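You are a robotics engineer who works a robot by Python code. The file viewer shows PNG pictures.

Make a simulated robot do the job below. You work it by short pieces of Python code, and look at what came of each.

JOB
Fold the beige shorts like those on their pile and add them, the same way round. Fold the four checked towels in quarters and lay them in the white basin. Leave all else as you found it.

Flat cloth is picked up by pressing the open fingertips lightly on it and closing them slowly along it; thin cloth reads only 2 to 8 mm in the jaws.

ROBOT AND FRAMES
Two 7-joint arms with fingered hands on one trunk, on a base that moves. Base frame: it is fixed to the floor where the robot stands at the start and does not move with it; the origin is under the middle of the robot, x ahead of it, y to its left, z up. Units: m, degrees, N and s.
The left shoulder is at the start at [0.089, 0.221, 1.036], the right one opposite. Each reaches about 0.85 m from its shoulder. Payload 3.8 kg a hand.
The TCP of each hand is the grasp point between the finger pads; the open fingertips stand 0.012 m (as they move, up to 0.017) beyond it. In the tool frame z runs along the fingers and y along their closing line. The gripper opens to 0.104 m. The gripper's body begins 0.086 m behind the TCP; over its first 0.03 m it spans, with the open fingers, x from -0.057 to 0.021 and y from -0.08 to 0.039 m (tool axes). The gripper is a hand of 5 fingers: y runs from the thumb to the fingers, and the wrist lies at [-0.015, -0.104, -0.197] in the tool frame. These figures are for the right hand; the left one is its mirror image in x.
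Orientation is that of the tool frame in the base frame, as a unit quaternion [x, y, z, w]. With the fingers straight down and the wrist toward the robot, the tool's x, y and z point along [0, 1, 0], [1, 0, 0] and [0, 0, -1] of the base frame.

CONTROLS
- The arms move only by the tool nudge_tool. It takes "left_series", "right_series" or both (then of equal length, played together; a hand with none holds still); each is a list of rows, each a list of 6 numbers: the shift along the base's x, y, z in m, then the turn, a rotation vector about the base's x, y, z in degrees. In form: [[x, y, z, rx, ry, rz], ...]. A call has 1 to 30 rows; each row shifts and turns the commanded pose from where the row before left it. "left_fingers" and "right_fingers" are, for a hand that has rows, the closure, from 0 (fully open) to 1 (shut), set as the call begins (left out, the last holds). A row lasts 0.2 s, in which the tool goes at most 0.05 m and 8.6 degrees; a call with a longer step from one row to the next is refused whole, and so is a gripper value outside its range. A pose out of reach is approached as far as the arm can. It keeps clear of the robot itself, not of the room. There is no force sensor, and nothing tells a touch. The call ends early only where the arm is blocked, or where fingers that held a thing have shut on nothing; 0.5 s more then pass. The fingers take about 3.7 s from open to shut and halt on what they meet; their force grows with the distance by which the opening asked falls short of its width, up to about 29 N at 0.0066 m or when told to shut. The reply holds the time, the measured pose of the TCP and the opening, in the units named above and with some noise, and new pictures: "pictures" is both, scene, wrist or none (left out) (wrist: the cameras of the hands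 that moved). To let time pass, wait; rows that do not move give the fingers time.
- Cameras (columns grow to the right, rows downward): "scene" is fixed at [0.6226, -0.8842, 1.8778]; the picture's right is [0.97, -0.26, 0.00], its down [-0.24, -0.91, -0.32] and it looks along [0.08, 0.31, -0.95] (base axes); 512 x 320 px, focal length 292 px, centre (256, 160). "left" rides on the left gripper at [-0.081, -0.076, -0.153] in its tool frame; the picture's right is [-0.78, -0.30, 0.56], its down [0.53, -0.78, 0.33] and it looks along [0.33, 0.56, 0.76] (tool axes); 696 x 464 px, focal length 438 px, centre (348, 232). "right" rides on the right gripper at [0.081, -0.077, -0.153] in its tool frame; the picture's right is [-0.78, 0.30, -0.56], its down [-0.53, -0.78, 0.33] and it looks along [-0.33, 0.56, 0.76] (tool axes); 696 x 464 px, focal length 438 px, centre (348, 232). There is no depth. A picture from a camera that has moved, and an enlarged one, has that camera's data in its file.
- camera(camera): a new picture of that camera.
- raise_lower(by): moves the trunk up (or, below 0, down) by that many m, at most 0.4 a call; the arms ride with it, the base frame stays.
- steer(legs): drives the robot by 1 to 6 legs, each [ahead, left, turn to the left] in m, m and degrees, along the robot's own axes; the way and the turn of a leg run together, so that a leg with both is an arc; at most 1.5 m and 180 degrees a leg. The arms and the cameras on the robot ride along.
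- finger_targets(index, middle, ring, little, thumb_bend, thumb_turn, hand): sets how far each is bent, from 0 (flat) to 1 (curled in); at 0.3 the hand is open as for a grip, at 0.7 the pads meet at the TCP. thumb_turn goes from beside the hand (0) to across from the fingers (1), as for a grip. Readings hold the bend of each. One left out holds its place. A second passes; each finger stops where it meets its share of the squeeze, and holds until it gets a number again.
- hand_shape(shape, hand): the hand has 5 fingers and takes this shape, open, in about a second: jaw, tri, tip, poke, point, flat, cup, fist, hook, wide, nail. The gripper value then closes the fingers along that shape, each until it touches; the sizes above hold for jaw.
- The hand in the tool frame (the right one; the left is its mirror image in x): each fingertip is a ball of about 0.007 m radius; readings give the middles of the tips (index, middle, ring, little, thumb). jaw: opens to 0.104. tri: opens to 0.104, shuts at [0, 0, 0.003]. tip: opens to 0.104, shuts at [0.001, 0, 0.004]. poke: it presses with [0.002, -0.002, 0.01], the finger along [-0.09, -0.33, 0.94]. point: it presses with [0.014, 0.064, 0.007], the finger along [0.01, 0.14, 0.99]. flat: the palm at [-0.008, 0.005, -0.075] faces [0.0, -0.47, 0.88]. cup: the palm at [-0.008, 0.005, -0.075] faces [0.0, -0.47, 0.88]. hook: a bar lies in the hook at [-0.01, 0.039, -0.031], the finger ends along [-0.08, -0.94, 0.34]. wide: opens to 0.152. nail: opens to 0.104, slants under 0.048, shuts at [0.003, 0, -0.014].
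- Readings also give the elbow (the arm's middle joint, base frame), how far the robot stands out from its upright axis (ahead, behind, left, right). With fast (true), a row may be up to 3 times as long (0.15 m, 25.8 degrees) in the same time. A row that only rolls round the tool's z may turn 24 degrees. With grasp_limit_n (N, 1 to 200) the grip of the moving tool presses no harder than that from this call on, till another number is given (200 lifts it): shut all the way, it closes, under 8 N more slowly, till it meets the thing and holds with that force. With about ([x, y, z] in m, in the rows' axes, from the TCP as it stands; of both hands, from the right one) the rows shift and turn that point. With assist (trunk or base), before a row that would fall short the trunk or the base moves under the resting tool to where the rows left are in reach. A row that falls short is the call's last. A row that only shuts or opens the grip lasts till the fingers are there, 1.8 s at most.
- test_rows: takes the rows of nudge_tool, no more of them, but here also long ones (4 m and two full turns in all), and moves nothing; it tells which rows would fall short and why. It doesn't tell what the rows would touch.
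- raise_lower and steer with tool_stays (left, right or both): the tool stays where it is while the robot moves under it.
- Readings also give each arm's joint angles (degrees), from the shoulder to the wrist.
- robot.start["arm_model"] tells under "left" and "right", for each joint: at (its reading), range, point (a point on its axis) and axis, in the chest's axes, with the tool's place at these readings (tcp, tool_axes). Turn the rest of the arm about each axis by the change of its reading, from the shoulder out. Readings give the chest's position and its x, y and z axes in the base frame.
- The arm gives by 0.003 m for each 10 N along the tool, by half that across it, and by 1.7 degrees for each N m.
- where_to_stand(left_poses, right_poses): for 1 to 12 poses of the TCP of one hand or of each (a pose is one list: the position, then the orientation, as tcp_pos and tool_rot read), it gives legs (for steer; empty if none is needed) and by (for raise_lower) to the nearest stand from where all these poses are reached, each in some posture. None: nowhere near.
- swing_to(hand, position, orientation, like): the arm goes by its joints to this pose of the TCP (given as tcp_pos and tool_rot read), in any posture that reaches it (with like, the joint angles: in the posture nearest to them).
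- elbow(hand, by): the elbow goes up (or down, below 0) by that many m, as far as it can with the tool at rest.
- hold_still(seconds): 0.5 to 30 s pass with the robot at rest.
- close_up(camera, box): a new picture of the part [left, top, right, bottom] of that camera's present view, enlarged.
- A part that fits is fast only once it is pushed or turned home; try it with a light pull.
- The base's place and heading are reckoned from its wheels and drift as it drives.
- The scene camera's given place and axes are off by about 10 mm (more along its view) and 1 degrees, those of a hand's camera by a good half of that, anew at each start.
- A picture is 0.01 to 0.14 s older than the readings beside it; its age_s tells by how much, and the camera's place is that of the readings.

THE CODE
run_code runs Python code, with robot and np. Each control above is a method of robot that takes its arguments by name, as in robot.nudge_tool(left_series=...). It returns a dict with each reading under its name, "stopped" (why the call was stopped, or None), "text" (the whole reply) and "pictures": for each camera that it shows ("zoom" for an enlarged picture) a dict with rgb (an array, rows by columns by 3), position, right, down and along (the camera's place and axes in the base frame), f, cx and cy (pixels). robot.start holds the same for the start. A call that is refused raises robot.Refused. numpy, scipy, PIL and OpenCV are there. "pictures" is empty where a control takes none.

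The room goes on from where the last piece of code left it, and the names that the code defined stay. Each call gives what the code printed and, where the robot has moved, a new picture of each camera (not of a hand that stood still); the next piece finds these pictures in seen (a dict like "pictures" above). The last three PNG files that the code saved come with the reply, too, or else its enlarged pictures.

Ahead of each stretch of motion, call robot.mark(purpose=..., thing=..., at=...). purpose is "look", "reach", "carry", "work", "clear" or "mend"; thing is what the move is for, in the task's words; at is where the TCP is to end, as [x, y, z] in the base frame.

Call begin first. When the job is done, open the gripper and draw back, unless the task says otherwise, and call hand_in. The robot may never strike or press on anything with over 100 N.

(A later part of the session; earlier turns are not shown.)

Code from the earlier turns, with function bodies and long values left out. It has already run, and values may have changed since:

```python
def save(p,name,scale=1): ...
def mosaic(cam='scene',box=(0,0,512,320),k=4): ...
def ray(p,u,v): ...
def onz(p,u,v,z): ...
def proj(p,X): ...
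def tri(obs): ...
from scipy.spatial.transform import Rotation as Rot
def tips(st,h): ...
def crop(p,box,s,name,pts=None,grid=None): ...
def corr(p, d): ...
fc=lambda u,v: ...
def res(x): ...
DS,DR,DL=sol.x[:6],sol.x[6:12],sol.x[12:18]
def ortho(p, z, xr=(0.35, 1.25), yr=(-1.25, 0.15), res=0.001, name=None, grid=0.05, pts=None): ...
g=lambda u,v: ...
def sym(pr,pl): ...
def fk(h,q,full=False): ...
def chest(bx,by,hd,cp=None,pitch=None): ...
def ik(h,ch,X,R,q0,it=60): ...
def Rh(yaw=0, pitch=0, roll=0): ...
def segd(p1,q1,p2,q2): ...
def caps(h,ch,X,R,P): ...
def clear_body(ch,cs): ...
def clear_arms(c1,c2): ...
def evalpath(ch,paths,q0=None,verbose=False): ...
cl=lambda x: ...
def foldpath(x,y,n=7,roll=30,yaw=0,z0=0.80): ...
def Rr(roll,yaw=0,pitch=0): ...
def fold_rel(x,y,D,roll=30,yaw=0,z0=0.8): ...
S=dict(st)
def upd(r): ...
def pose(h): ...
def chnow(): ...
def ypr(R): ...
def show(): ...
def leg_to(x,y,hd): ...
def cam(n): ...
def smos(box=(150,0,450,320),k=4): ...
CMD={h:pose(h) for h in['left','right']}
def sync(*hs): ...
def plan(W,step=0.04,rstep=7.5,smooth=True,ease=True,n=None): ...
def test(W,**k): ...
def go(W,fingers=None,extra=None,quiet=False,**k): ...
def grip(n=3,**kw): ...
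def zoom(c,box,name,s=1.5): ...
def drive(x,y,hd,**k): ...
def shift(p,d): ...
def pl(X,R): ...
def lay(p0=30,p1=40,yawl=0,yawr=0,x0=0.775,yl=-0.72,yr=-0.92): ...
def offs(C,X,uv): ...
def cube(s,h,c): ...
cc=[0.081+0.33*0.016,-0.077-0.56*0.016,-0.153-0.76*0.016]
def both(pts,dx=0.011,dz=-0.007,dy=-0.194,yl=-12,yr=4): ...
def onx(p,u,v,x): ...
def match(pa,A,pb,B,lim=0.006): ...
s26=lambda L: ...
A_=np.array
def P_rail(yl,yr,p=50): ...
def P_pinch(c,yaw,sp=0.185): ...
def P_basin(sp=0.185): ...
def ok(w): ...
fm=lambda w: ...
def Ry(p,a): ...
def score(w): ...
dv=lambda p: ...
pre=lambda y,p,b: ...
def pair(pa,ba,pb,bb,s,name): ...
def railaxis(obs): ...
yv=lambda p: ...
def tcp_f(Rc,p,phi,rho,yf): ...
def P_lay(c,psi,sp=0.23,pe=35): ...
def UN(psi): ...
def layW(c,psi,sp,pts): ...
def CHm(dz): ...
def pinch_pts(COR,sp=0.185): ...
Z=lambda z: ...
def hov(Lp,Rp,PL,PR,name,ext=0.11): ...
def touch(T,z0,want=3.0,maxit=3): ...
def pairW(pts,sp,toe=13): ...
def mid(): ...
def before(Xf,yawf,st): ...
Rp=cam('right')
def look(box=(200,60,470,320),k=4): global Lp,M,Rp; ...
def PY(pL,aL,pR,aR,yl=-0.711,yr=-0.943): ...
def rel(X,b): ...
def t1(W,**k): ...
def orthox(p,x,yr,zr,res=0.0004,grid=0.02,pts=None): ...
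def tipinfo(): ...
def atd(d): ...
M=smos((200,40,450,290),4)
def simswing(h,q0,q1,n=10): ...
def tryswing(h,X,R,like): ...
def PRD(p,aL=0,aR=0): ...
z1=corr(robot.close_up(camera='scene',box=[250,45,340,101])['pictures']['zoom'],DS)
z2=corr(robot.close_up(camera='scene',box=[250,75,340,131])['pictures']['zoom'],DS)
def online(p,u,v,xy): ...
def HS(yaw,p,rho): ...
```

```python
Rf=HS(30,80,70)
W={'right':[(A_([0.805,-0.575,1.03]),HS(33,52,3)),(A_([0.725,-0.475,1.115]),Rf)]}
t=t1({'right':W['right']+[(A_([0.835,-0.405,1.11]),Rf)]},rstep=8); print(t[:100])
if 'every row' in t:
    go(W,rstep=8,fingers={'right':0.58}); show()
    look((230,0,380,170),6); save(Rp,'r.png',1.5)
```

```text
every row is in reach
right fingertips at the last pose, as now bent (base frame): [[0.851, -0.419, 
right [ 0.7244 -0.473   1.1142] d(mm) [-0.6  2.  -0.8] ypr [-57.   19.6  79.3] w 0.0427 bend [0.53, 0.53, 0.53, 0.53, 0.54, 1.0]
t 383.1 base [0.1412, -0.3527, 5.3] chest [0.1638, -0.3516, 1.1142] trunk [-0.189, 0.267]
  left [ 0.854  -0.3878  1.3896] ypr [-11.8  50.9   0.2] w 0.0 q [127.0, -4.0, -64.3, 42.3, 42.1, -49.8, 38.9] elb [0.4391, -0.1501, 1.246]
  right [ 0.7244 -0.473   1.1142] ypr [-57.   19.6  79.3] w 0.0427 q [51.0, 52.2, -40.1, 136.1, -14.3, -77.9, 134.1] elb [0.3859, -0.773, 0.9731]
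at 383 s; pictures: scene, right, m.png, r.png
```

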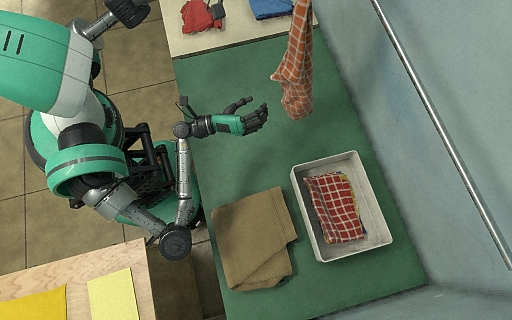

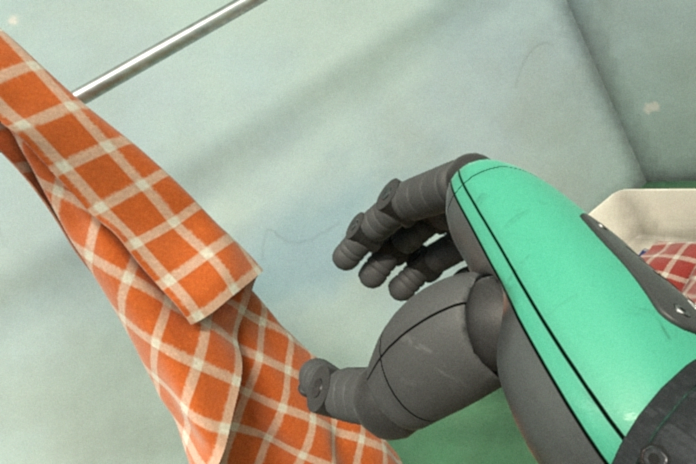

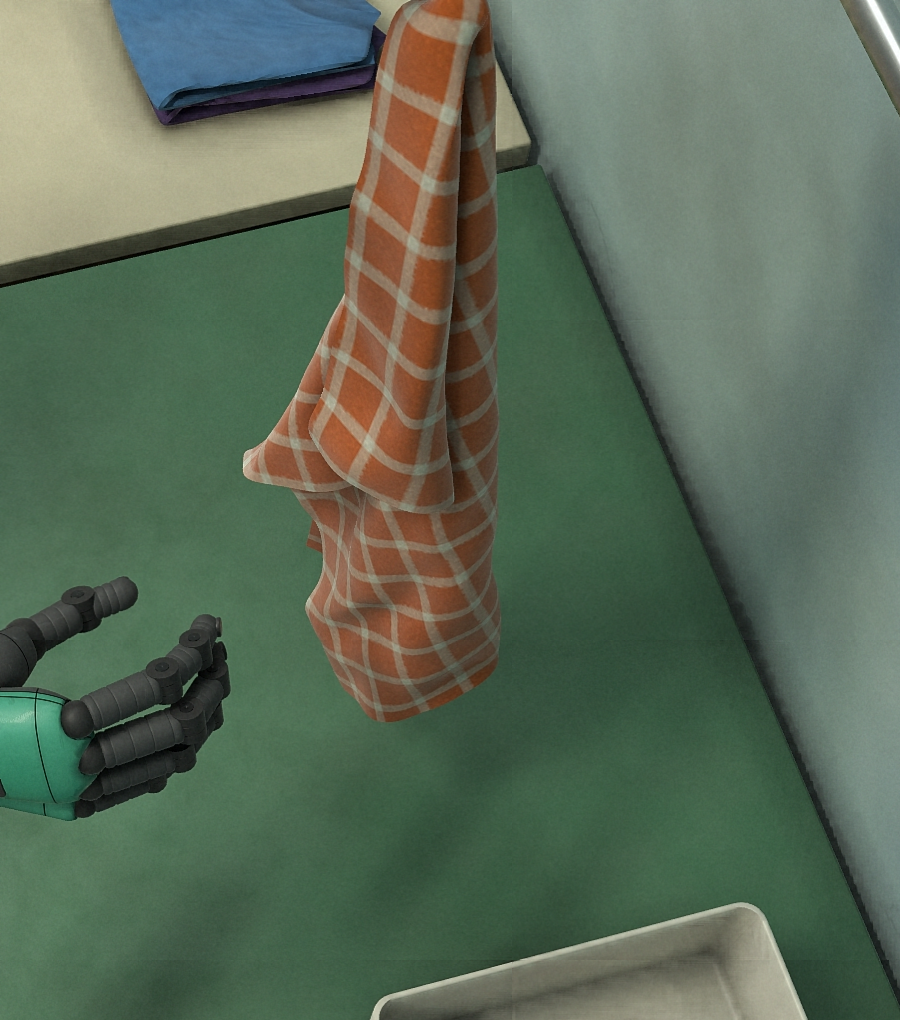

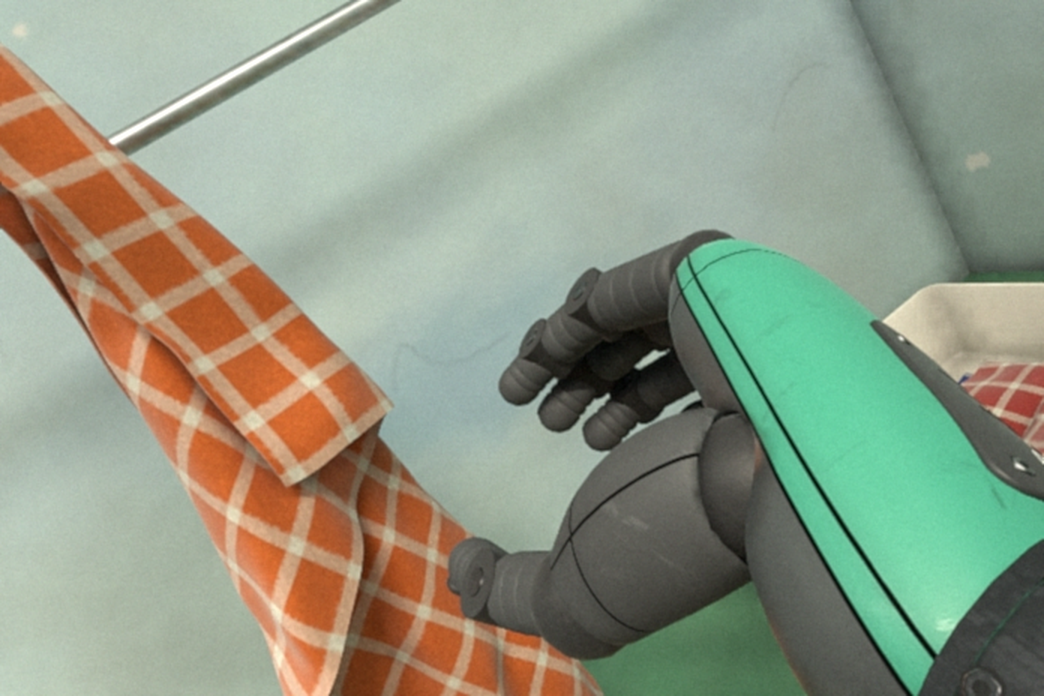

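```python
zr=zoom('right',[30,150,330,464],'zr.png',1.5)
z1=corr(robot.close_up(camera='scene',box=[245,45,335,101])['pictures']['zoom'],DS); save(z1,'a.png',2)
print(offs(z1,pose('right')[0],(0,0)), proj(M,tips(S,'right')+A_([0.002,0.008,0])).round(0))
```

```text
[-0.0156 -0.2205  0.    ] [[212. 632.]
 [216. 659.]
 [215. 689.]
 [202. 726.]
 [129. 596.]]
at 383 s; pictures: zr.png, a.png
```

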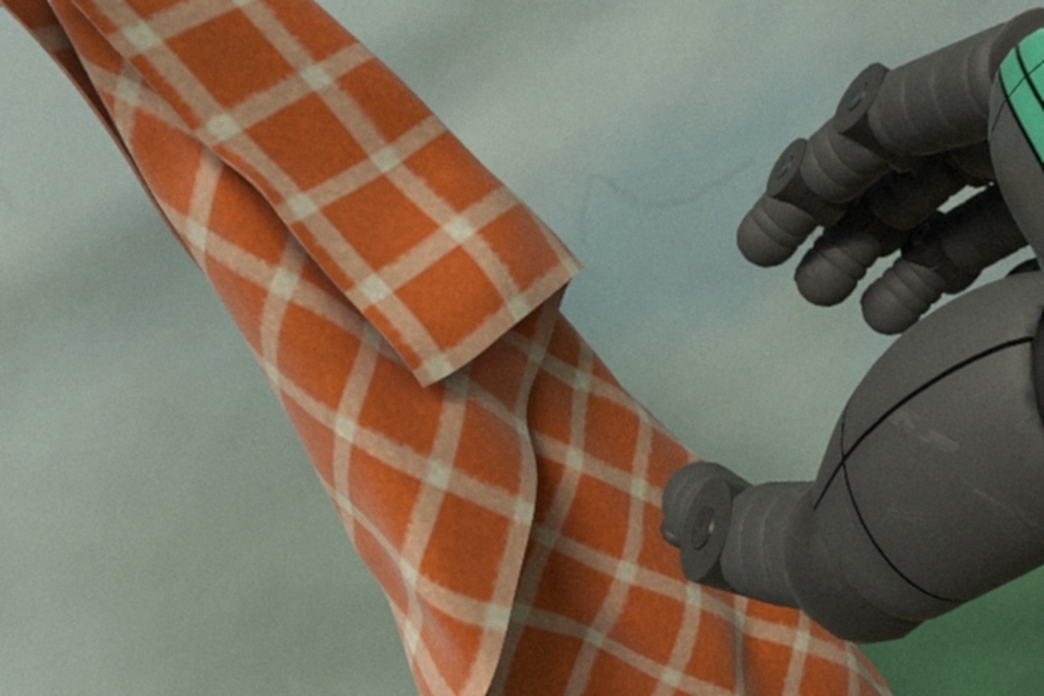

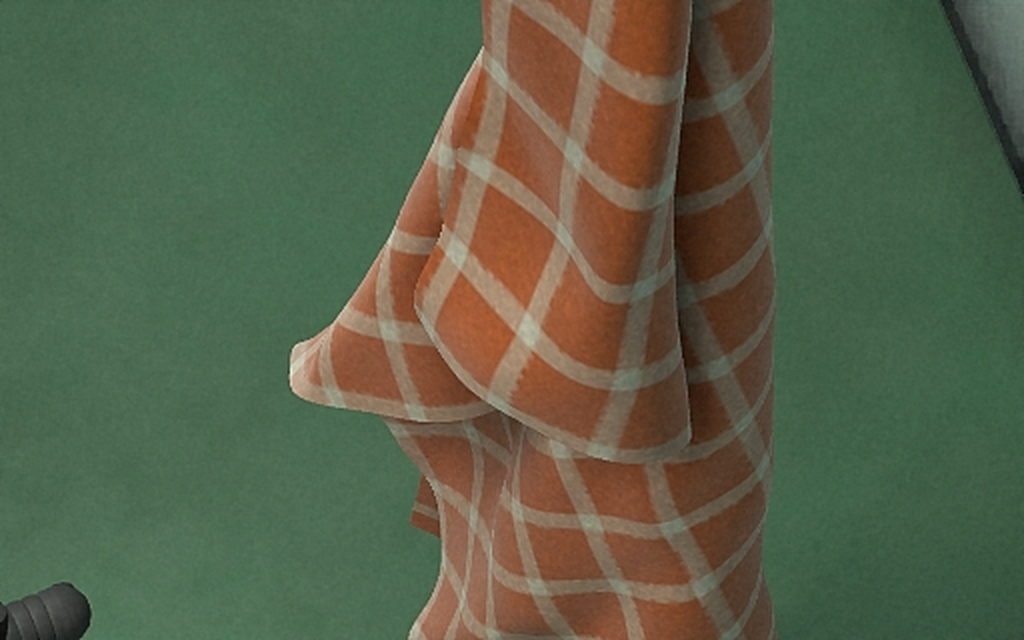

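```python
OFF=A_([-0.002,-0.008,0]); zs=shift(z1,OFF)
PTS_={}
for n,a,b in[('C2',(424,387),(414,300)),('s0c0',(435,368),(424,315)),('s0c1',(371,290),(454,251)),('s0c2',(300,206),(481,167)),('s0c3',(221,128),(496,72)),('s1c0',(519,307),(498,400)),('s1c1',(458,229),(531,332)),('s1c2',(386,160),(565,238)),('s1c3',(317,77),(573,157)),
             ('lobe edge a',(522,513),(415,412)),('lobe edge b',(497,617),(331,398)),('lobe x',(437,474),(390,328)),('lobe x2',(344,428),(385,240))]:
    X,e=tri([(zr,a[0]/1.5,a[1]/1.5),(zs,b[0]/2,b[1]/2)]); PTS_[n]=X; print(n,X.round(3),e)
print(pose('right')[1].round(2))
```

```text
C2 [ 0.817 -0.399  1.129] [0.0044 0.0044]
s0c0 [ 0.818 -0.404  1.131] [0.0037 0.0037]
s0c1 [ 0.824 -0.404  1.157] [0.0025 0.0025]
s0c2 [ 0.829 -0.402  1.186] [0.0027 0.0027]
s0c3 [ 0.831 -0.398  1.214] [0.0032 0.0032]
s1c0 [ 0.83  -0.431  1.129] [0.0029 0.0029]
s1c1 [ 0.836 -0.431  1.156] [0.0023 0.0023]
s1c2 [ 0.843 -0.425  1.184] [0.0027 0.0027]
s1c3 [ 0.842 -0.424  1.213] [0.0028 0.0028]
lobe edge a [ 0.821 -0.399  1.081] [0.0026 0.0026]
lobe edge b [ 0.802 -0.381  1.068] [0.0027 0.0027]
lobe x [ 0.815 -0.389  1.107] [0.0029 0.0029]
lobe x2 [ 0.815 -0.379  1.132] [0.0025 0.0025]
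[[-0.02  0.51  0.86]
 [ 0.38 -0.79  0.48]
 [ 0.93  0.34 -0.18]]
at 383 s; pictures: none, as the robot has not moved
```

```python
for n,b,z in[('s1c0',(498,400),1.129),('s2c0',(604,452),1.126),('crest c0',(690,442),1.124),('s1c1',(531,332),1.156),('s2c1',(625,381),1.152),('crest c1',(683,370),1.15),('s2c2',(645,290),1.18)]:
    print(n,[onz(zs,b[0]/2,b[1]/2,z+dz).round(3)[:2] for dz in(-0.008,0,0.008)])
# silhouette rays of the right camera, where they cross z
for uv in[(582,268),(545,225),(500,178)]:
    o,d=ray(zr,uv[0]/1.5,uv[1]/1.5); print(uv,[ (o+d*(x-o[0])/d[0]).round(3) for x in(0.84,0.86,0.88)])
for uv in[(567,285),(545,340),(528,410)]:
    o,d=ray(zr,uv[0]/1.5,uv[1]/1.5); print('2nd',uv,[ (o+d*(x-o[0])/d[0]).round(3) for x in(0.84,0.86,0.88)])
print(tri([(zr,582/1.5,268/1.5),(zs,604/2,455/2)]),tri([(zr,582/1.5,268/1.5),(zs,650/2,460/2)]),tri([(zr,567/1.5,285/1.5),(zs,690/2,442/2)]))
```

```text
s1c0 [array([ 0.833, -0.423]), array([ 0.83 , -0.428]), array([ 0.828, -0.433])]
s2c0 [array([ 0.856, -0.443]), array([ 0.853, -0.448]), array([ 0.851, -0.453])]
crest c0 [array([ 0.879, -0.445]), array([ 0.876, -0.45 ]), array([ 0.874, -0.454])]
s1c1 [array([ 0.839, -0.423]), array([ 0.836, -0.428]), array([ 0.834, -0.433])]
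s2c1 [array([ 0.859, -0.44 ]), array([ 0.856, -0.445]), array([ 0.854, -0.45 ])]
crest c1 [array([ 0.875, -0.44 ]), array([ 0.872, -0.444]), array([ 0.869, -0.449])]
s2c2 [array([ 0.862, -0.434]), array([ 0.859, -0.439]), array([ 0.857, -0.444])]
(582, 268) [array([ 0.84 , -0.455,  1.124]), array([ 0.86 , -0.454,  1.119]), array([ 0.88 , -0.454,  1.114])]
(545, 225) [array([ 0.84 , -0.453,  1.141]), array([ 0.86 , -0.453,  1.138]), array([ 0.88 , -0.452,  1.134])]
(500, 178) [array([ 0.84 , -0.451,  1.16 ]), array([ 0.86 , -0.45 ,  1.158]), array([ 0.88 , -0.449,  1.156])]
2nd (567, 285) [array([ 0.84 , -0.448,  1.122]), array([ 0.86 , -0.447,  1.117]), array([ 0.88 , -0.447,  1.113])]
2nd (545, 340) [array([ 0.84 , -0.433,  1.112]), array([ 0.86 , -0.431,  1.107]), array([ 0.88 , -0.43 ,  1.101])]
2nd (528, 410) [array([ 0.84 , -0.417,  1.097]), array([ 0.86 , -0.414,  1.091]), array([ 0.88 , -0.411,  1.084])]
(array([ 0.85314037, -0.45133223,  1.12271574]), array([0.0037, 0.0037])) (array([ 0.86574729, -0.45219822,  1.11910688]), array([0.0024, 0.0024])) (array([ 0.87965019, -0.44530026,  1.11351178]), array([0.0015, 0.0015]))
at 383 s; pictures: none, as the robot has not moved
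```

```python
CR=A_([0.863,-0.436,1.142])
for yw,p,rho in[(100,80,75),(110,80,75),(110,70,65),(120,80,75)]:
    Rf=HS(yw,p,rho)
    W={'right':[(A_([0.80,-0.535,1.135]),HS((yw+30)/2,80,72)),(CR-0.075*Rf[:,2],Rf),(CR+0.004*Rf[:,2],Rf)]}
    print(yw,p,rho,end=' '); r=test(W,rstep=8)
rows,poses=plan(W,rstep=8); w=evalpath(chnow(),{'right':poses['right'][1::2]},{h:S[h+'_joint angles'] for h in CMD},verbose=True)
```

```text
100 80 75 rows 12 | every row is in reach
{'err': 0.0, 'body': 0.188, 'arms': 9.0, 'elb': 34.85, 'zmin': 0.882, 'lim': 8.788}
110 80 75 rows 13 | right hand would fall short: row 10, 11 (row 10: the arm is stretched; short by 0.009 m and 4.0 degrees; another posture of the arm reaches the last pose; with assist the robot looks for a place from which the rows are in reach)
{'err': 0.027, 'body': 0.187, 'arms': 9.0, 'elb': 3.0, 'zmin': 0.882, 'lim': 1.0}
110 70 65 rows 14 | right hand would fall short: row 11, 12 (row 11: the arm is stretched; short by 0.014 m and 8.0 degrees; the last pose is in reach with the trunk moved by -0.05 m; with assist the robot looks for a place from which the rows are in reach)
{'err': 0.04, 'body': 0.186, 'arms': 9.0, 'elb': 13.691, 'zmin': 0.881, 'lim': 8.572}
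120 80 75 rows 15 | right hand would fall short: row 11, 12, 13 (row 11: the arm is stretched; short by 0.018 m and 7.0 degrees; no clear posture reaches the last pose from here; it does with the base 0.1 m ahead and 0.0 to the left; it does with the tool turned by [9.0, -1.0, -28.0] degrees about the base axes; with assist the robot looks for a place from which the rows are in reach)
{'err': 0.044, 'body': 0.184, 'arms': 9.0, 'elb': 18.785, 'zmin': 0.881, 'lim': 8.258}
0 right [ 0.742 -0.5    1.12 ] [ 30.  40.  -9. 133.   3. -54. 108.] 0.0 elbow [ 0.34 -0.74  0.9 ] body 0.217
1 right [ 0.766 -0.524  1.127] [ 31.  54.  -4. 121.  36. -32.  94.] 0.0 elbow [ 0.33 -0.79  0.95] body 0.276
2 right [ 0.793 -0.535  1.133] [ 49.  66. -24. 102. 102. -19.  44.] 0.0 elbow [ 0.35 -0.82  1.02] body 0.312
3 right [ 0.829 -0.532  1.141] [ 60.  41. -13.  76. 109. -52.  19.] 0.0 elbow [ 0.43 -0.74  0.98] body 0.283
4 right [ 0.873 -0.522  1.15 ] [ 94.  24. -12.  19. 104. -80.  -7.] 0.0 elbow [ 0.5  -0.65  1.1 ] body 0.258
5 right [ 0.899 -0.504  1.155] [ 94.  21. -11.  20. 105. -92.  -5.] 0.0773 elbow [ 0.51 -0.64  1.1 ] body 0.253
6 right [ 0.875 -0.452  1.146] [ 93.  17. -11.  20. 104. -91.  -6.] 0.0543 elbow [ 0.51 -0.62  1.1 ] body 0.244
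at 383 s; pictures: scene
```

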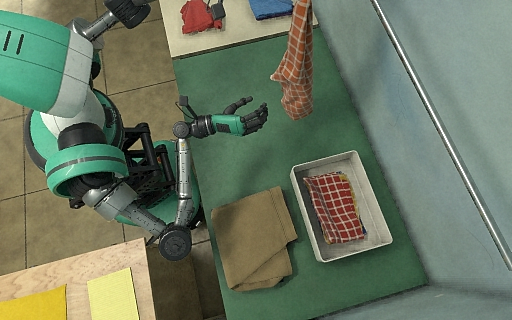

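```python
Rf=HS(98,80,75); CR=A_([0.808,-0.434,1.138])
W={'right':[(A_([0.765,-0.525,1.135]),HS(62,80,72)),(CR-0.085*Rf[:,2],Rf)],
   'left':[(A_([0.84,-0.386,1.387]),Rh(-24,50)),(A_([0.82,-0.385,1.385]),Rh(-37,50))]}
Wt={'right':W['right']+[(CR+0.01*Rf[:,2],Rf)],'left':W['left']+[W['left'][-1]]}
r=test(Wt,rstep=7)
if 'every row' in r['text']:
    go(W,rstep=7,fingers={'right':0.5}); show(); upd(robot.hold_still(seconds=1.0))
    look((220,0,370,170),6); save(Rp,'r.png',1.5)
```

```text
rows 13 | every row is in reach
{'err': 0.0, 'body': 0.124, 'arms': 0.172, 'elb': 43.051, 'zmin': 0.879, 'lim': 7.997}
right [ 0.8196 -0.5149  1.1522] d(mm) [-0.   2.  -0.6] ypr [10.6 15.1 79.7] w 0.0497 bend [0.5, 0.5, 0.5, 0.5, 0.52, 1.0]
left [ 0.8199 -0.3851  1.3849] d(mm) [-0.1 -0.1 -0.1] ypr [-36.9  50.2   0.1] w 0.0 bend [0.67, 0.7, 0.72, 0.72, 0.7, 1.0]
t 386.9 base [0.1412, -0.3526, 5.3] chest [0.1634, -0.3519, 1.1144] trunk [-0.189, 0.267]
  left [ 0.8199 -0.3851  1.3849] ypr [-36.9  50.2   0.1] w 0.0 q [120.0, 6.4, -54.6, 51.3, 73.7, -44.0, 6.3] elb [0.4499, -0.0939, 1.2198]
  right [ 0.8196 -0.5149  1.1522] ypr [10.6 15.1 79.7] w 0.0497 q [68.1, 37.1, -14.5, 66.0, 113.0, -64.5, 14.5] elb [0.4541, -0.7169, 1.0032]
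at 388 s; pictures: scene, right, left, m.png, r.png
```

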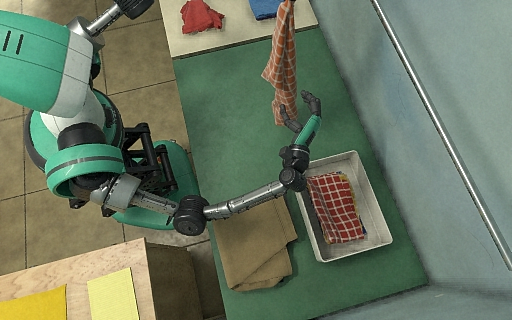

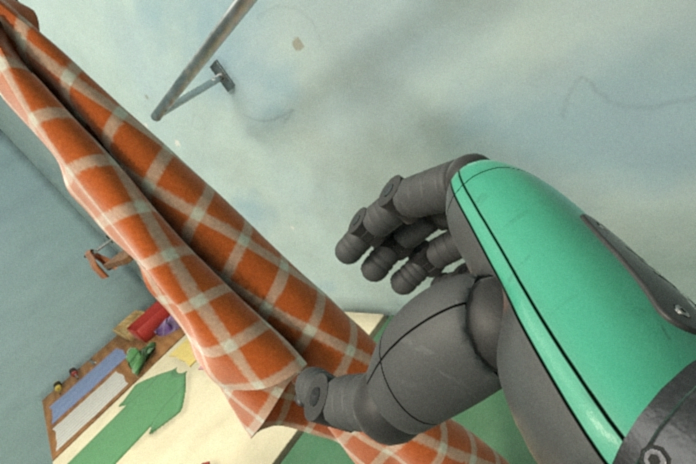

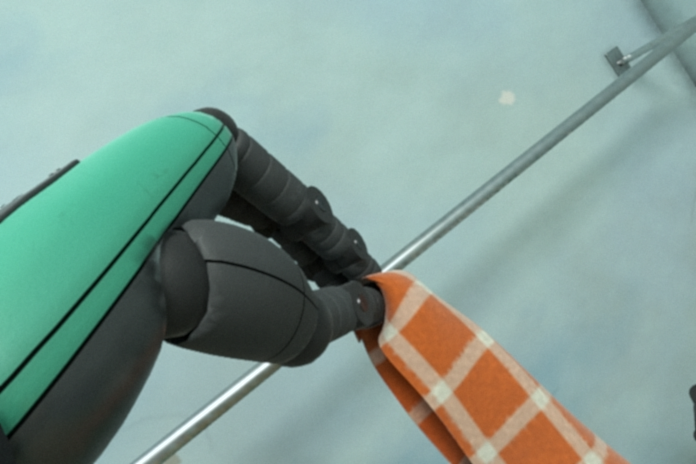

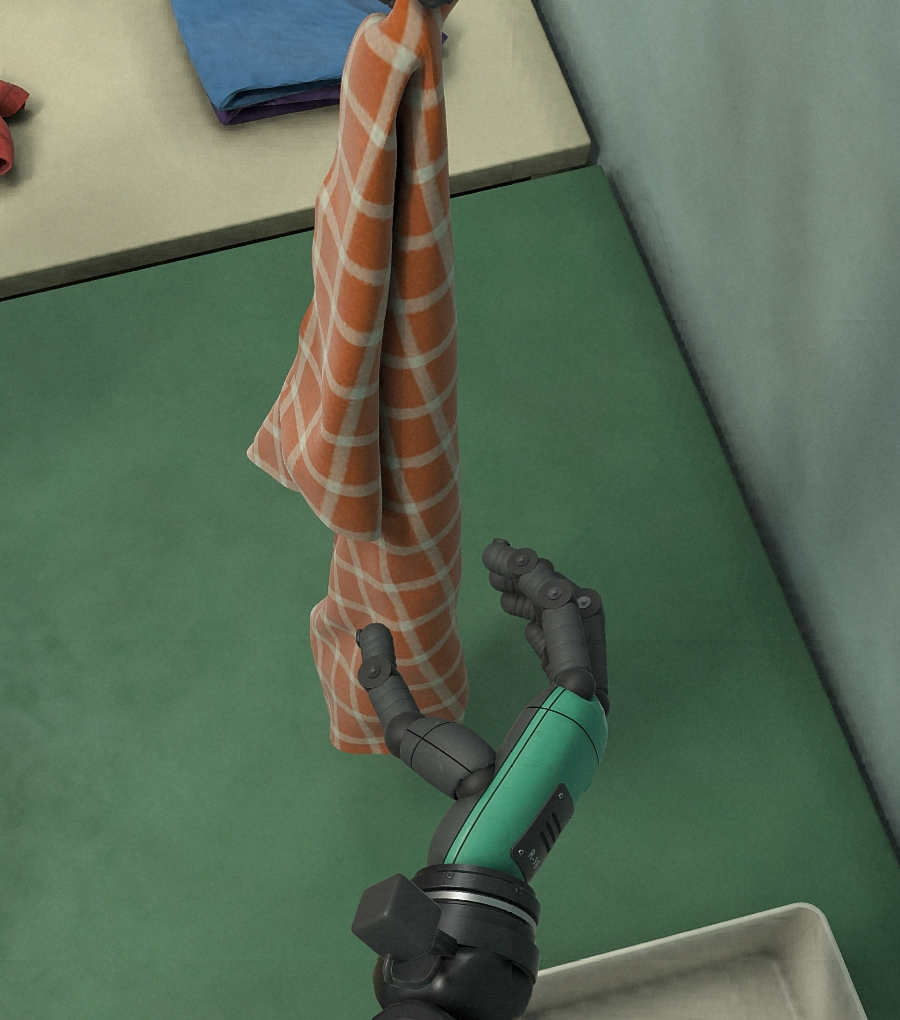

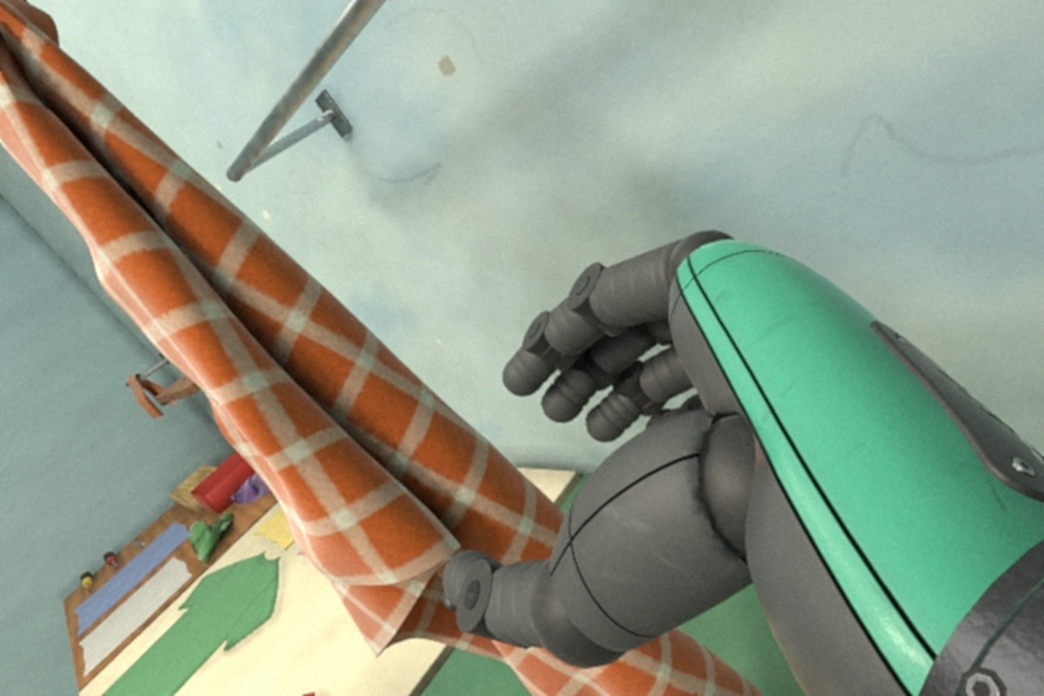

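```python
print(offs(M,cube(S,'right',cc),(396,918)),offs(M,tips(S,'right')[0],(497,555)),offs(M,tips(S,'right')[4],(374,640)))
Ms=shift(M,A_([-0.002,-0.007,0]))
for n,a,b in[('s2c0',(385,580),(332,533)),('s2c1',(345,520),(337,492)),('s2c2',(298,452),(341,440)),('s2c3',(248,385),(347,393)),('crest c0',(458,545),(379,537)),('crest c1',(402,490),(379,490)),('crest c2',(340,432),(378,440)),
             ('body',(464,495),(402,510)),('body',(527,525),(446,548)),('body',(395,465),(395,463)),('body',(424,405),(433,458))]:
    X,e=tri([(Rp,a[0]/1.5,a[1]/1.5),(Ms,*b)]); print(n,X.round(3),e)
print(tips(S,'right').round(3))
zr=zoom('right',[130,230,400,464],'zr.png',1.5)
z1=corr(robot.close_up(camera='scene',box=[250,55,320,99])['pictures']['zoom'],DS); save(z1,'a.png',2)
```

```text
[-0.0041 -0.006   0.    ] [ 0.001  -0.0131  0.    ] [ 0.0012 -0.0106  0.    ]
s2c0 [ 0.786 -0.444  1.126] [0.0011 0.0011]
s2c1 [ 0.79  -0.438  1.151] [0.0023 0.0023]
s2c2 [ 0.794 -0.43   1.179] [0.004 0.004]
s2c3 [ 0.797 -0.426  1.209] [0.0049 0.0049]
crest c0 [ 0.813 -0.444  1.111] [0.0028 0.0028]
crest c1 [ 0.813 -0.437  1.142] [0.003 0.003]
crest c2 [ 0.811 -0.431  1.174] [0.0031 0.0031]
body [ 0.828 -0.439  1.121] [0.005 0.005]
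body [ 0.844 -0.447  1.093] [0.0016 0.0016]
body [ 0.821 -0.428  1.148] [0.0016 0.0016]
body [ 0.839 -0.439  1.161] [0.005 0.005]
[[ 0.849 -0.504  1.166]
 [ 0.854 -0.506  1.148]
 [ 0.859 -0.512  1.135]
 [ 0.868 -0.526  1.123]
 [ 0.788 -0.517  1.142]]
at 388 s; pictures: zr.png, a.png
```

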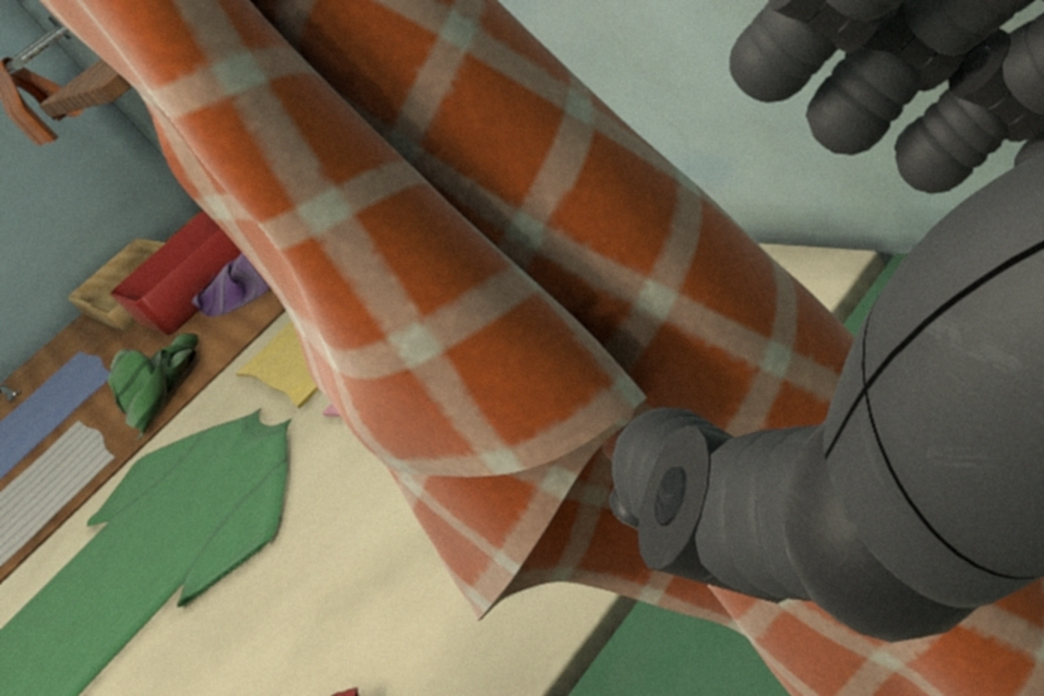

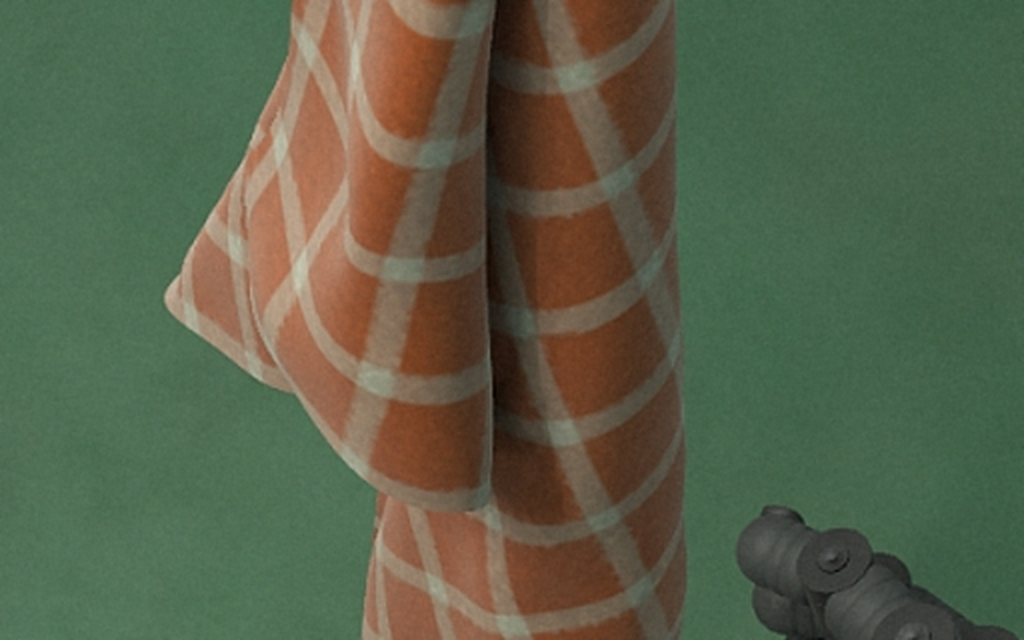

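```python
zs=shift(z1,A_([-0.001,-0.009,0]))
Bz=[(457,27),(578,100),(523,232),(655,300),(777,358),(237,72),(324,212),(417,347),(503,460),(640,395),(215,205)]
As=[(575,78),(618,183),(657,265),(520,322),(560,434),(597,522),(645,585),(432,153),(403,268),(378,382),(355,462),(488,505),(300,272)]
for a in Bz:
    res=[(tri([(zr,a[0]/1.5,a[1]/1.5),(zs,b[0]/2,b[1]/2)]),b) for b in As]
    res=[(X.round(3),e[0],b) for (X,e),b in res if e[0]<0.0035 and -0.47<X[1]<-0.36]
    print(a,res)
```

```text
(457, 27) [(array([ 0.838, -0.431,  1.189]), np.float64(0.0028), (618, 183)), (array([ 0.834, -0.452,  1.193]), np.float64(0.0015), (657, 265))]
(578, 100) [(array([ 0.848, -0.432,  1.161]), np.float64(0.0022), (657, 265))]
(523, 232) [(array([ 0.822, -0.43 ,  1.149]), np.float64(0.0021), (520, 322)), (array([ 0.815, -0.463,  1.16 ]), np.float64(0.0016), (560, 434))]
(655, 300) [(array([ 0.83 , -0.44 ,  1.121]), np.float64(0.0022), (560, 434)), (array([ 0.824, -0.469,  1.135]), np.float64(0.0017), (597, 522))]
(777, 358) [(array([ 0.839, -0.446,  1.094]), np.float64(0.0027), (597, 522)), (array([ 0.836, -0.469,  1.107]), np.float64(0.0027), (645, 585))]
(237, 72) [(array([ 0.801, -0.43 ,  1.209]), np.float64(0.0031), (432, 153))]
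(324, 212) [(array([ 0.805, -0.405,  1.174]), np.float64(0.0016), (432, 153)), (array([ 0.795, -0.433,  1.18 ]), np.float64(0.0024), (403, 268))]
(417, 347) [(array([ 0.801, -0.406,  1.14 ]), np.float64(0.0021), (403, 268)), (array([ 0.79 , -0.437,  1.151]), np.float64(0.002), (378, 382))]
(503, 460) [(array([ 0.796, -0.412,  1.11 ]), np.float64(0.0016), (378, 382)), (array([ 0.788, -0.436,  1.122]), np.float64(0.0022), (355, 462))]
(640, 395) [(array([ 0.836, -0.386,  1.081]), np.float64(0.0025), (520, 322)), (array([ 0.813, -0.448,  1.114]), np.float64(0.0019), (488, 505))]
(215, 205) [(array([ 0.786, -0.444,  1.197]), np.float64(0.0027), (403, 268)), (array([ 0.778, -0.469,  1.201]), np.float64(0.0013), (378, 382))]
at 388 s; pictures: none, as the robot has not moved
```

```python
Rf=HS(98,82,83); CR=A_([0.7935,-0.425,1.139])
go({'right':[(CR-0.055*Rf[:,2],Rf),(CR-0.028*Rf[:,2],Rf)]},fingers={'right':0.67},step=0.012)
print(tips(S,'right').round(3))
zr=zoom('right',[200,200,470,434],'zr.png',1.3)
z1=corr(robot.close_up(camera='scene',box=[250,55,320,99])['pictures']['zoom'],DS); save(z1,'a.png',2)
```

```text
right [ 0.7972 -0.45    1.1427] d(mm) [-0.2  2.5 -0.2] ypr [ 8.6  7.1 81.9] w 0.0317 bend [0.57, 0.57, 0.57, 0.56, 0.58, 1.0]
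[[ 0.819 -0.441  1.151]
 [ 0.822 -0.443  1.135]
 [ 0.825 -0.449  1.119]
 [ 0.831 -0.463  1.106]
 [ 0.772 -0.451  1.14 ]]
at 391 s; pictures: scene, right, zr.png, a.png
```

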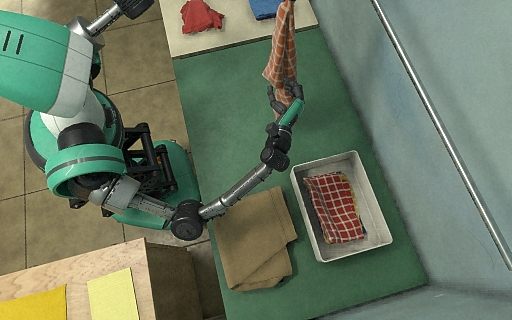

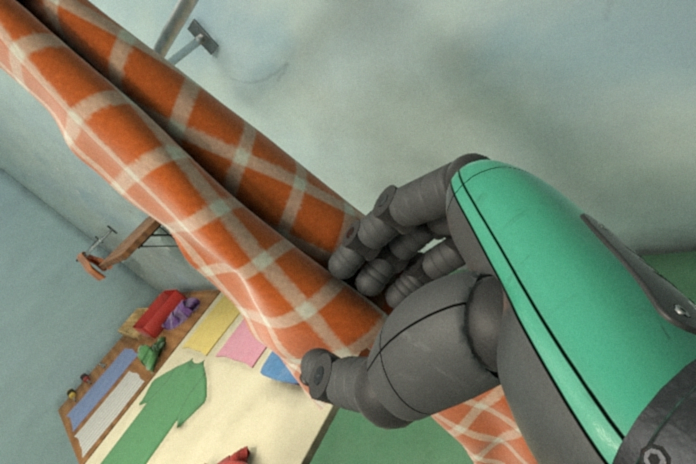

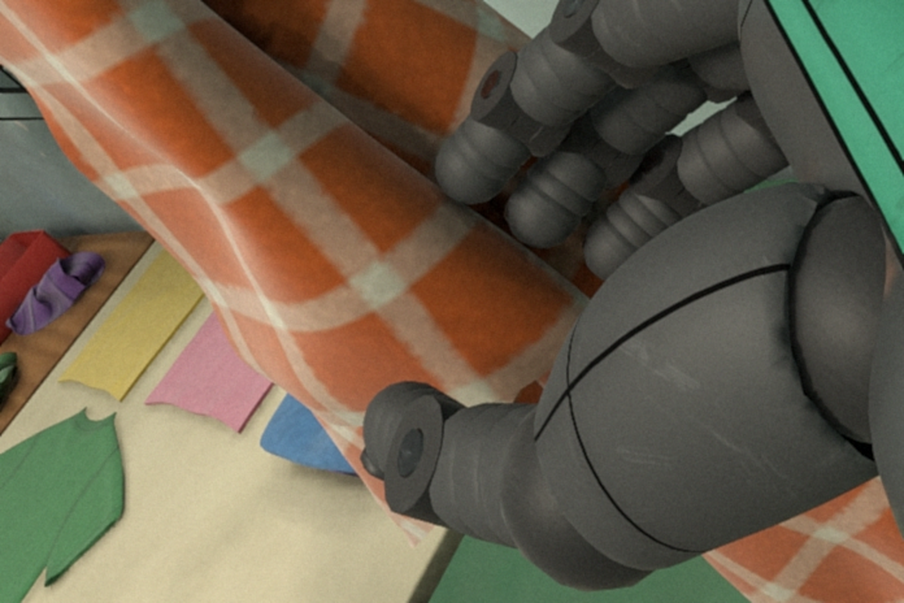

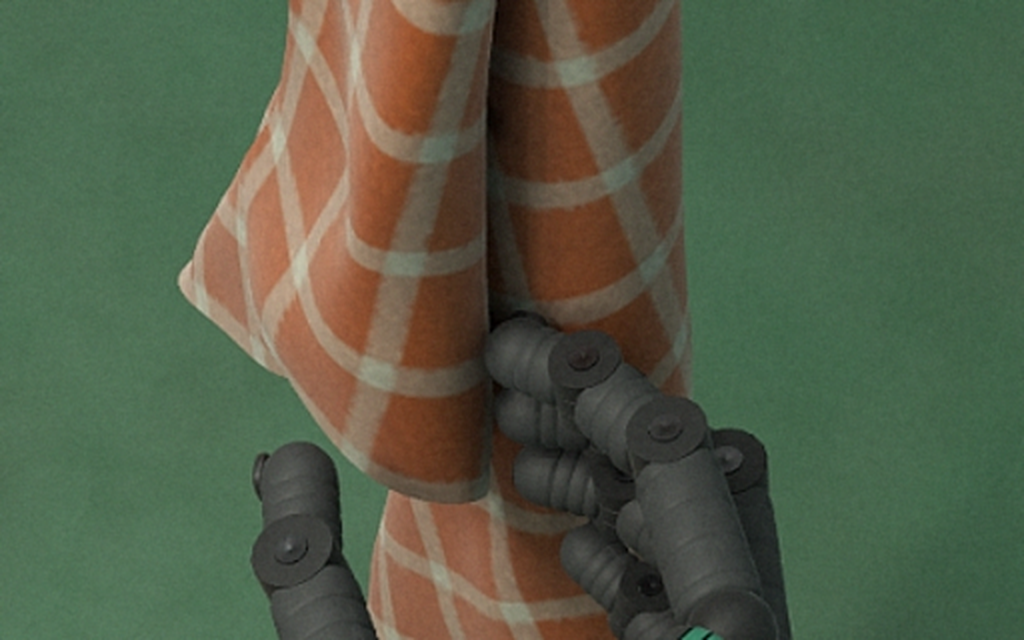

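```python
go({'right':[(CR-0.006*Rf[:,2]+A_([-0.001,0,0]),Rf)]},step=0.008)
print(tips(S,'right').round(3))
zr=zoom('right',[200,200,470,434],'zr.png',1.3)
z1=corr(robot.close_up(camera='scene',box=[250,50,320,94])['pictures']['zoom'],DS); save(z1,'a.png',2)
```

```text
right [ 0.793  -0.4288  1.1396] d(mm) [-0.3  2.1 -0.2] ypr [ 8.6  7.1 81.9] w 0.0317 bend [0.57, 0.57, 0.57, 0.56, 0.58, 1.0]
[[ 0.815 -0.42   1.148]
 [ 0.818 -0.422  1.132]
 [ 0.82  -0.428  1.116]
 [ 0.827 -0.442  1.103]
 [ 0.768 -0.429  1.137]]
at 395 s; pictures: scene, right, zr.png, a.png
```

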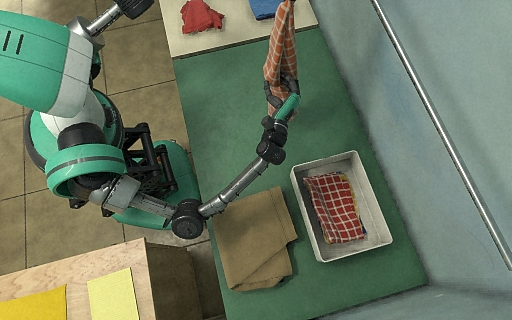

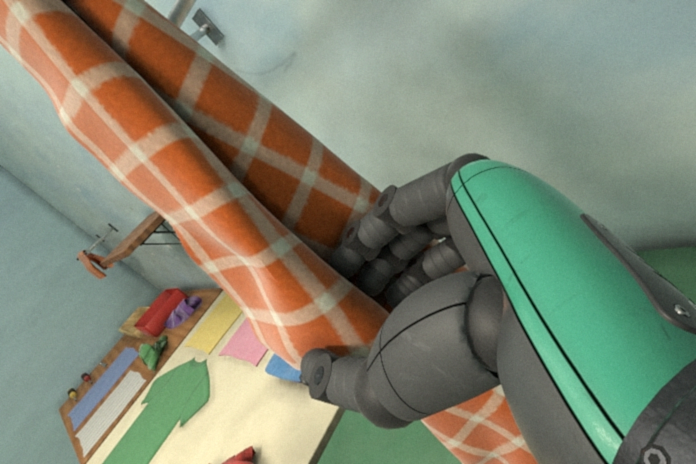

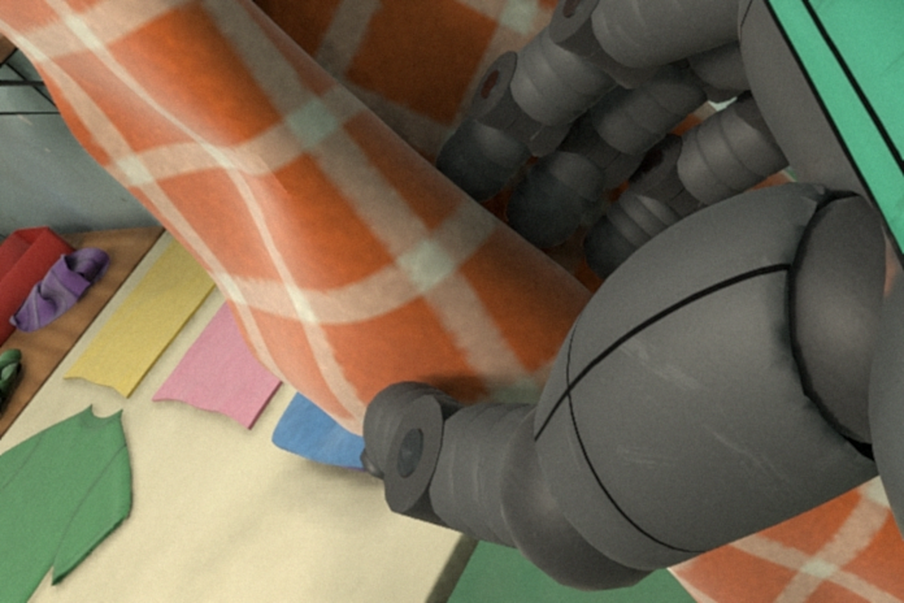

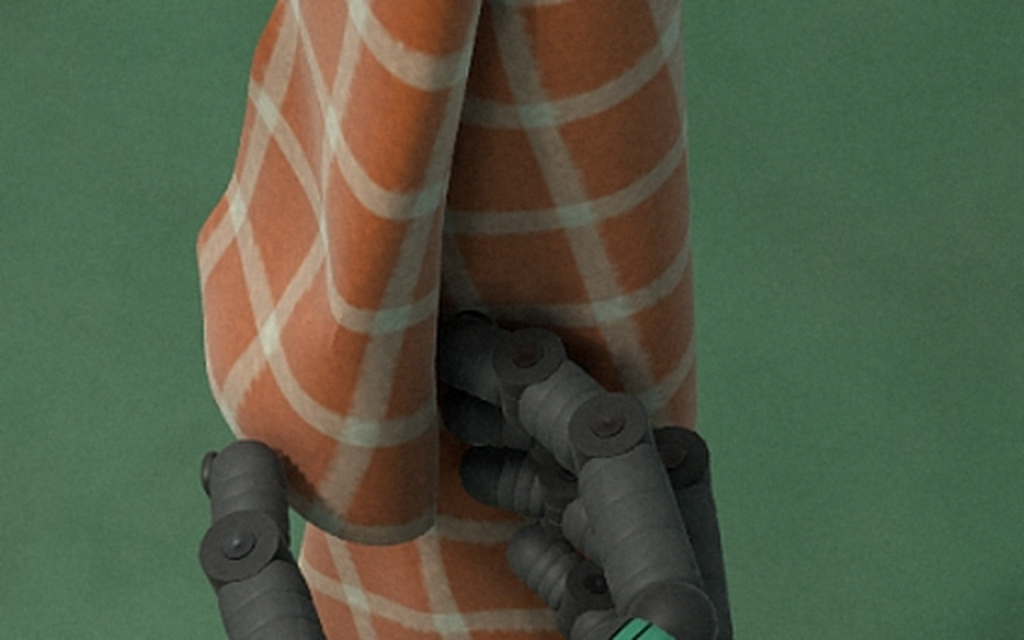

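```python
zs=shift(z1,A_([-0.001,-0.009,0])); X0,R0=pose('right')
for n,a,b in[('s2c1',(430,262),(365,432)),('s2c0',(520,385),(335,512)),('s2c2',(316,122),(385,322)),('s1c1',(303,302),(268,335)),('s1c0',(352,420),(226,400)),('s1c2',(215,160),(332,230)),('s0c1',(235,298),(213,285)),('s0c2',(130,168),(237,210))]:
    X,e=tri([(zr,a[0]/1.3,a[1]/1.3),(zs,b[0]/2,b[1]/2)]); print(n,X.round(3),e,'tool',(R0.T@(X-X0)).round(3))
print((proj(zs,tips(S,'right'))*2).round(0))
```

```text
s2c1 [ 0.789 -0.433  1.151] [0.0023 0.0023] tool [ 0.011 -0.003 -0.005]
s2c0 [ 0.785 -0.431  1.123] [0.002 0.002] tool [-0.016 -0.011  0.001]
s2c2 [ 0.794 -0.429  1.18 ] [0.0035 0.0035] tool [ 0.04   0.006 -0.006]
s1c1 [ 0.777 -0.409  1.155] [0.0032 0.0032] tool [ 0.02  -0.011  0.019]
s1c0 [ 0.768 -0.406  1.133] [0.002 0.002] tool [-0.    -0.022  0.026]
s1c2 [ 0.787 -0.408  1.183] [0.0018 0.0018] tool [0.046 0.003 0.016]
s0c1 [ 0.77  -0.4    1.163] [0.0053 0.0053] tool [ 0.03  -0.016  0.028]
s0c2 [ 0.773 -0.407  1.193] [0.006 0.006] tool [ 0.058 -0.01   0.017]
[[484. 360.]
 [494. 416.]
 [507. 482.]
 [550. 564.]
 [266. 484.]]
at 395 s; pictures: none, as the robot has not moved
```

```python
Rf2=HS(92,82,83)
go({'right':[(CMD['right'][0]-0.010*Rf[:,1]+0.021*Rf[:,2]+Z(0.003),Rf2)]},fingers={'right':0.5},step=0.006)
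print(tips(S,'right').round(3))
zr=zoom('right',[200,200,470,434],'zr.png',1.3)
z1=corr(robot.close_up(camera='scene',box=[245,45,315,89])['pictures']['zoom'],DS); save(z1,'a.png',2)
```

```text
right [ 0.7804 -0.4097  1.1388] d(mm) [-0.2  2.1  0.1] ypr [ 2.5  6.9 81.6] w 0.0485 bend [0.5, 0.5, 0.5, 0.5, 0.52, 1.0]
[[ 0.812 -0.403  1.148]
 [ 0.814 -0.405  1.132]
 [ 0.817 -0.412  1.117]
 [ 0.82  -0.426  1.104]
 [ 0.747 -0.408  1.134]]
at 398 s; pictures: scene, right, zr.png, a.png
```

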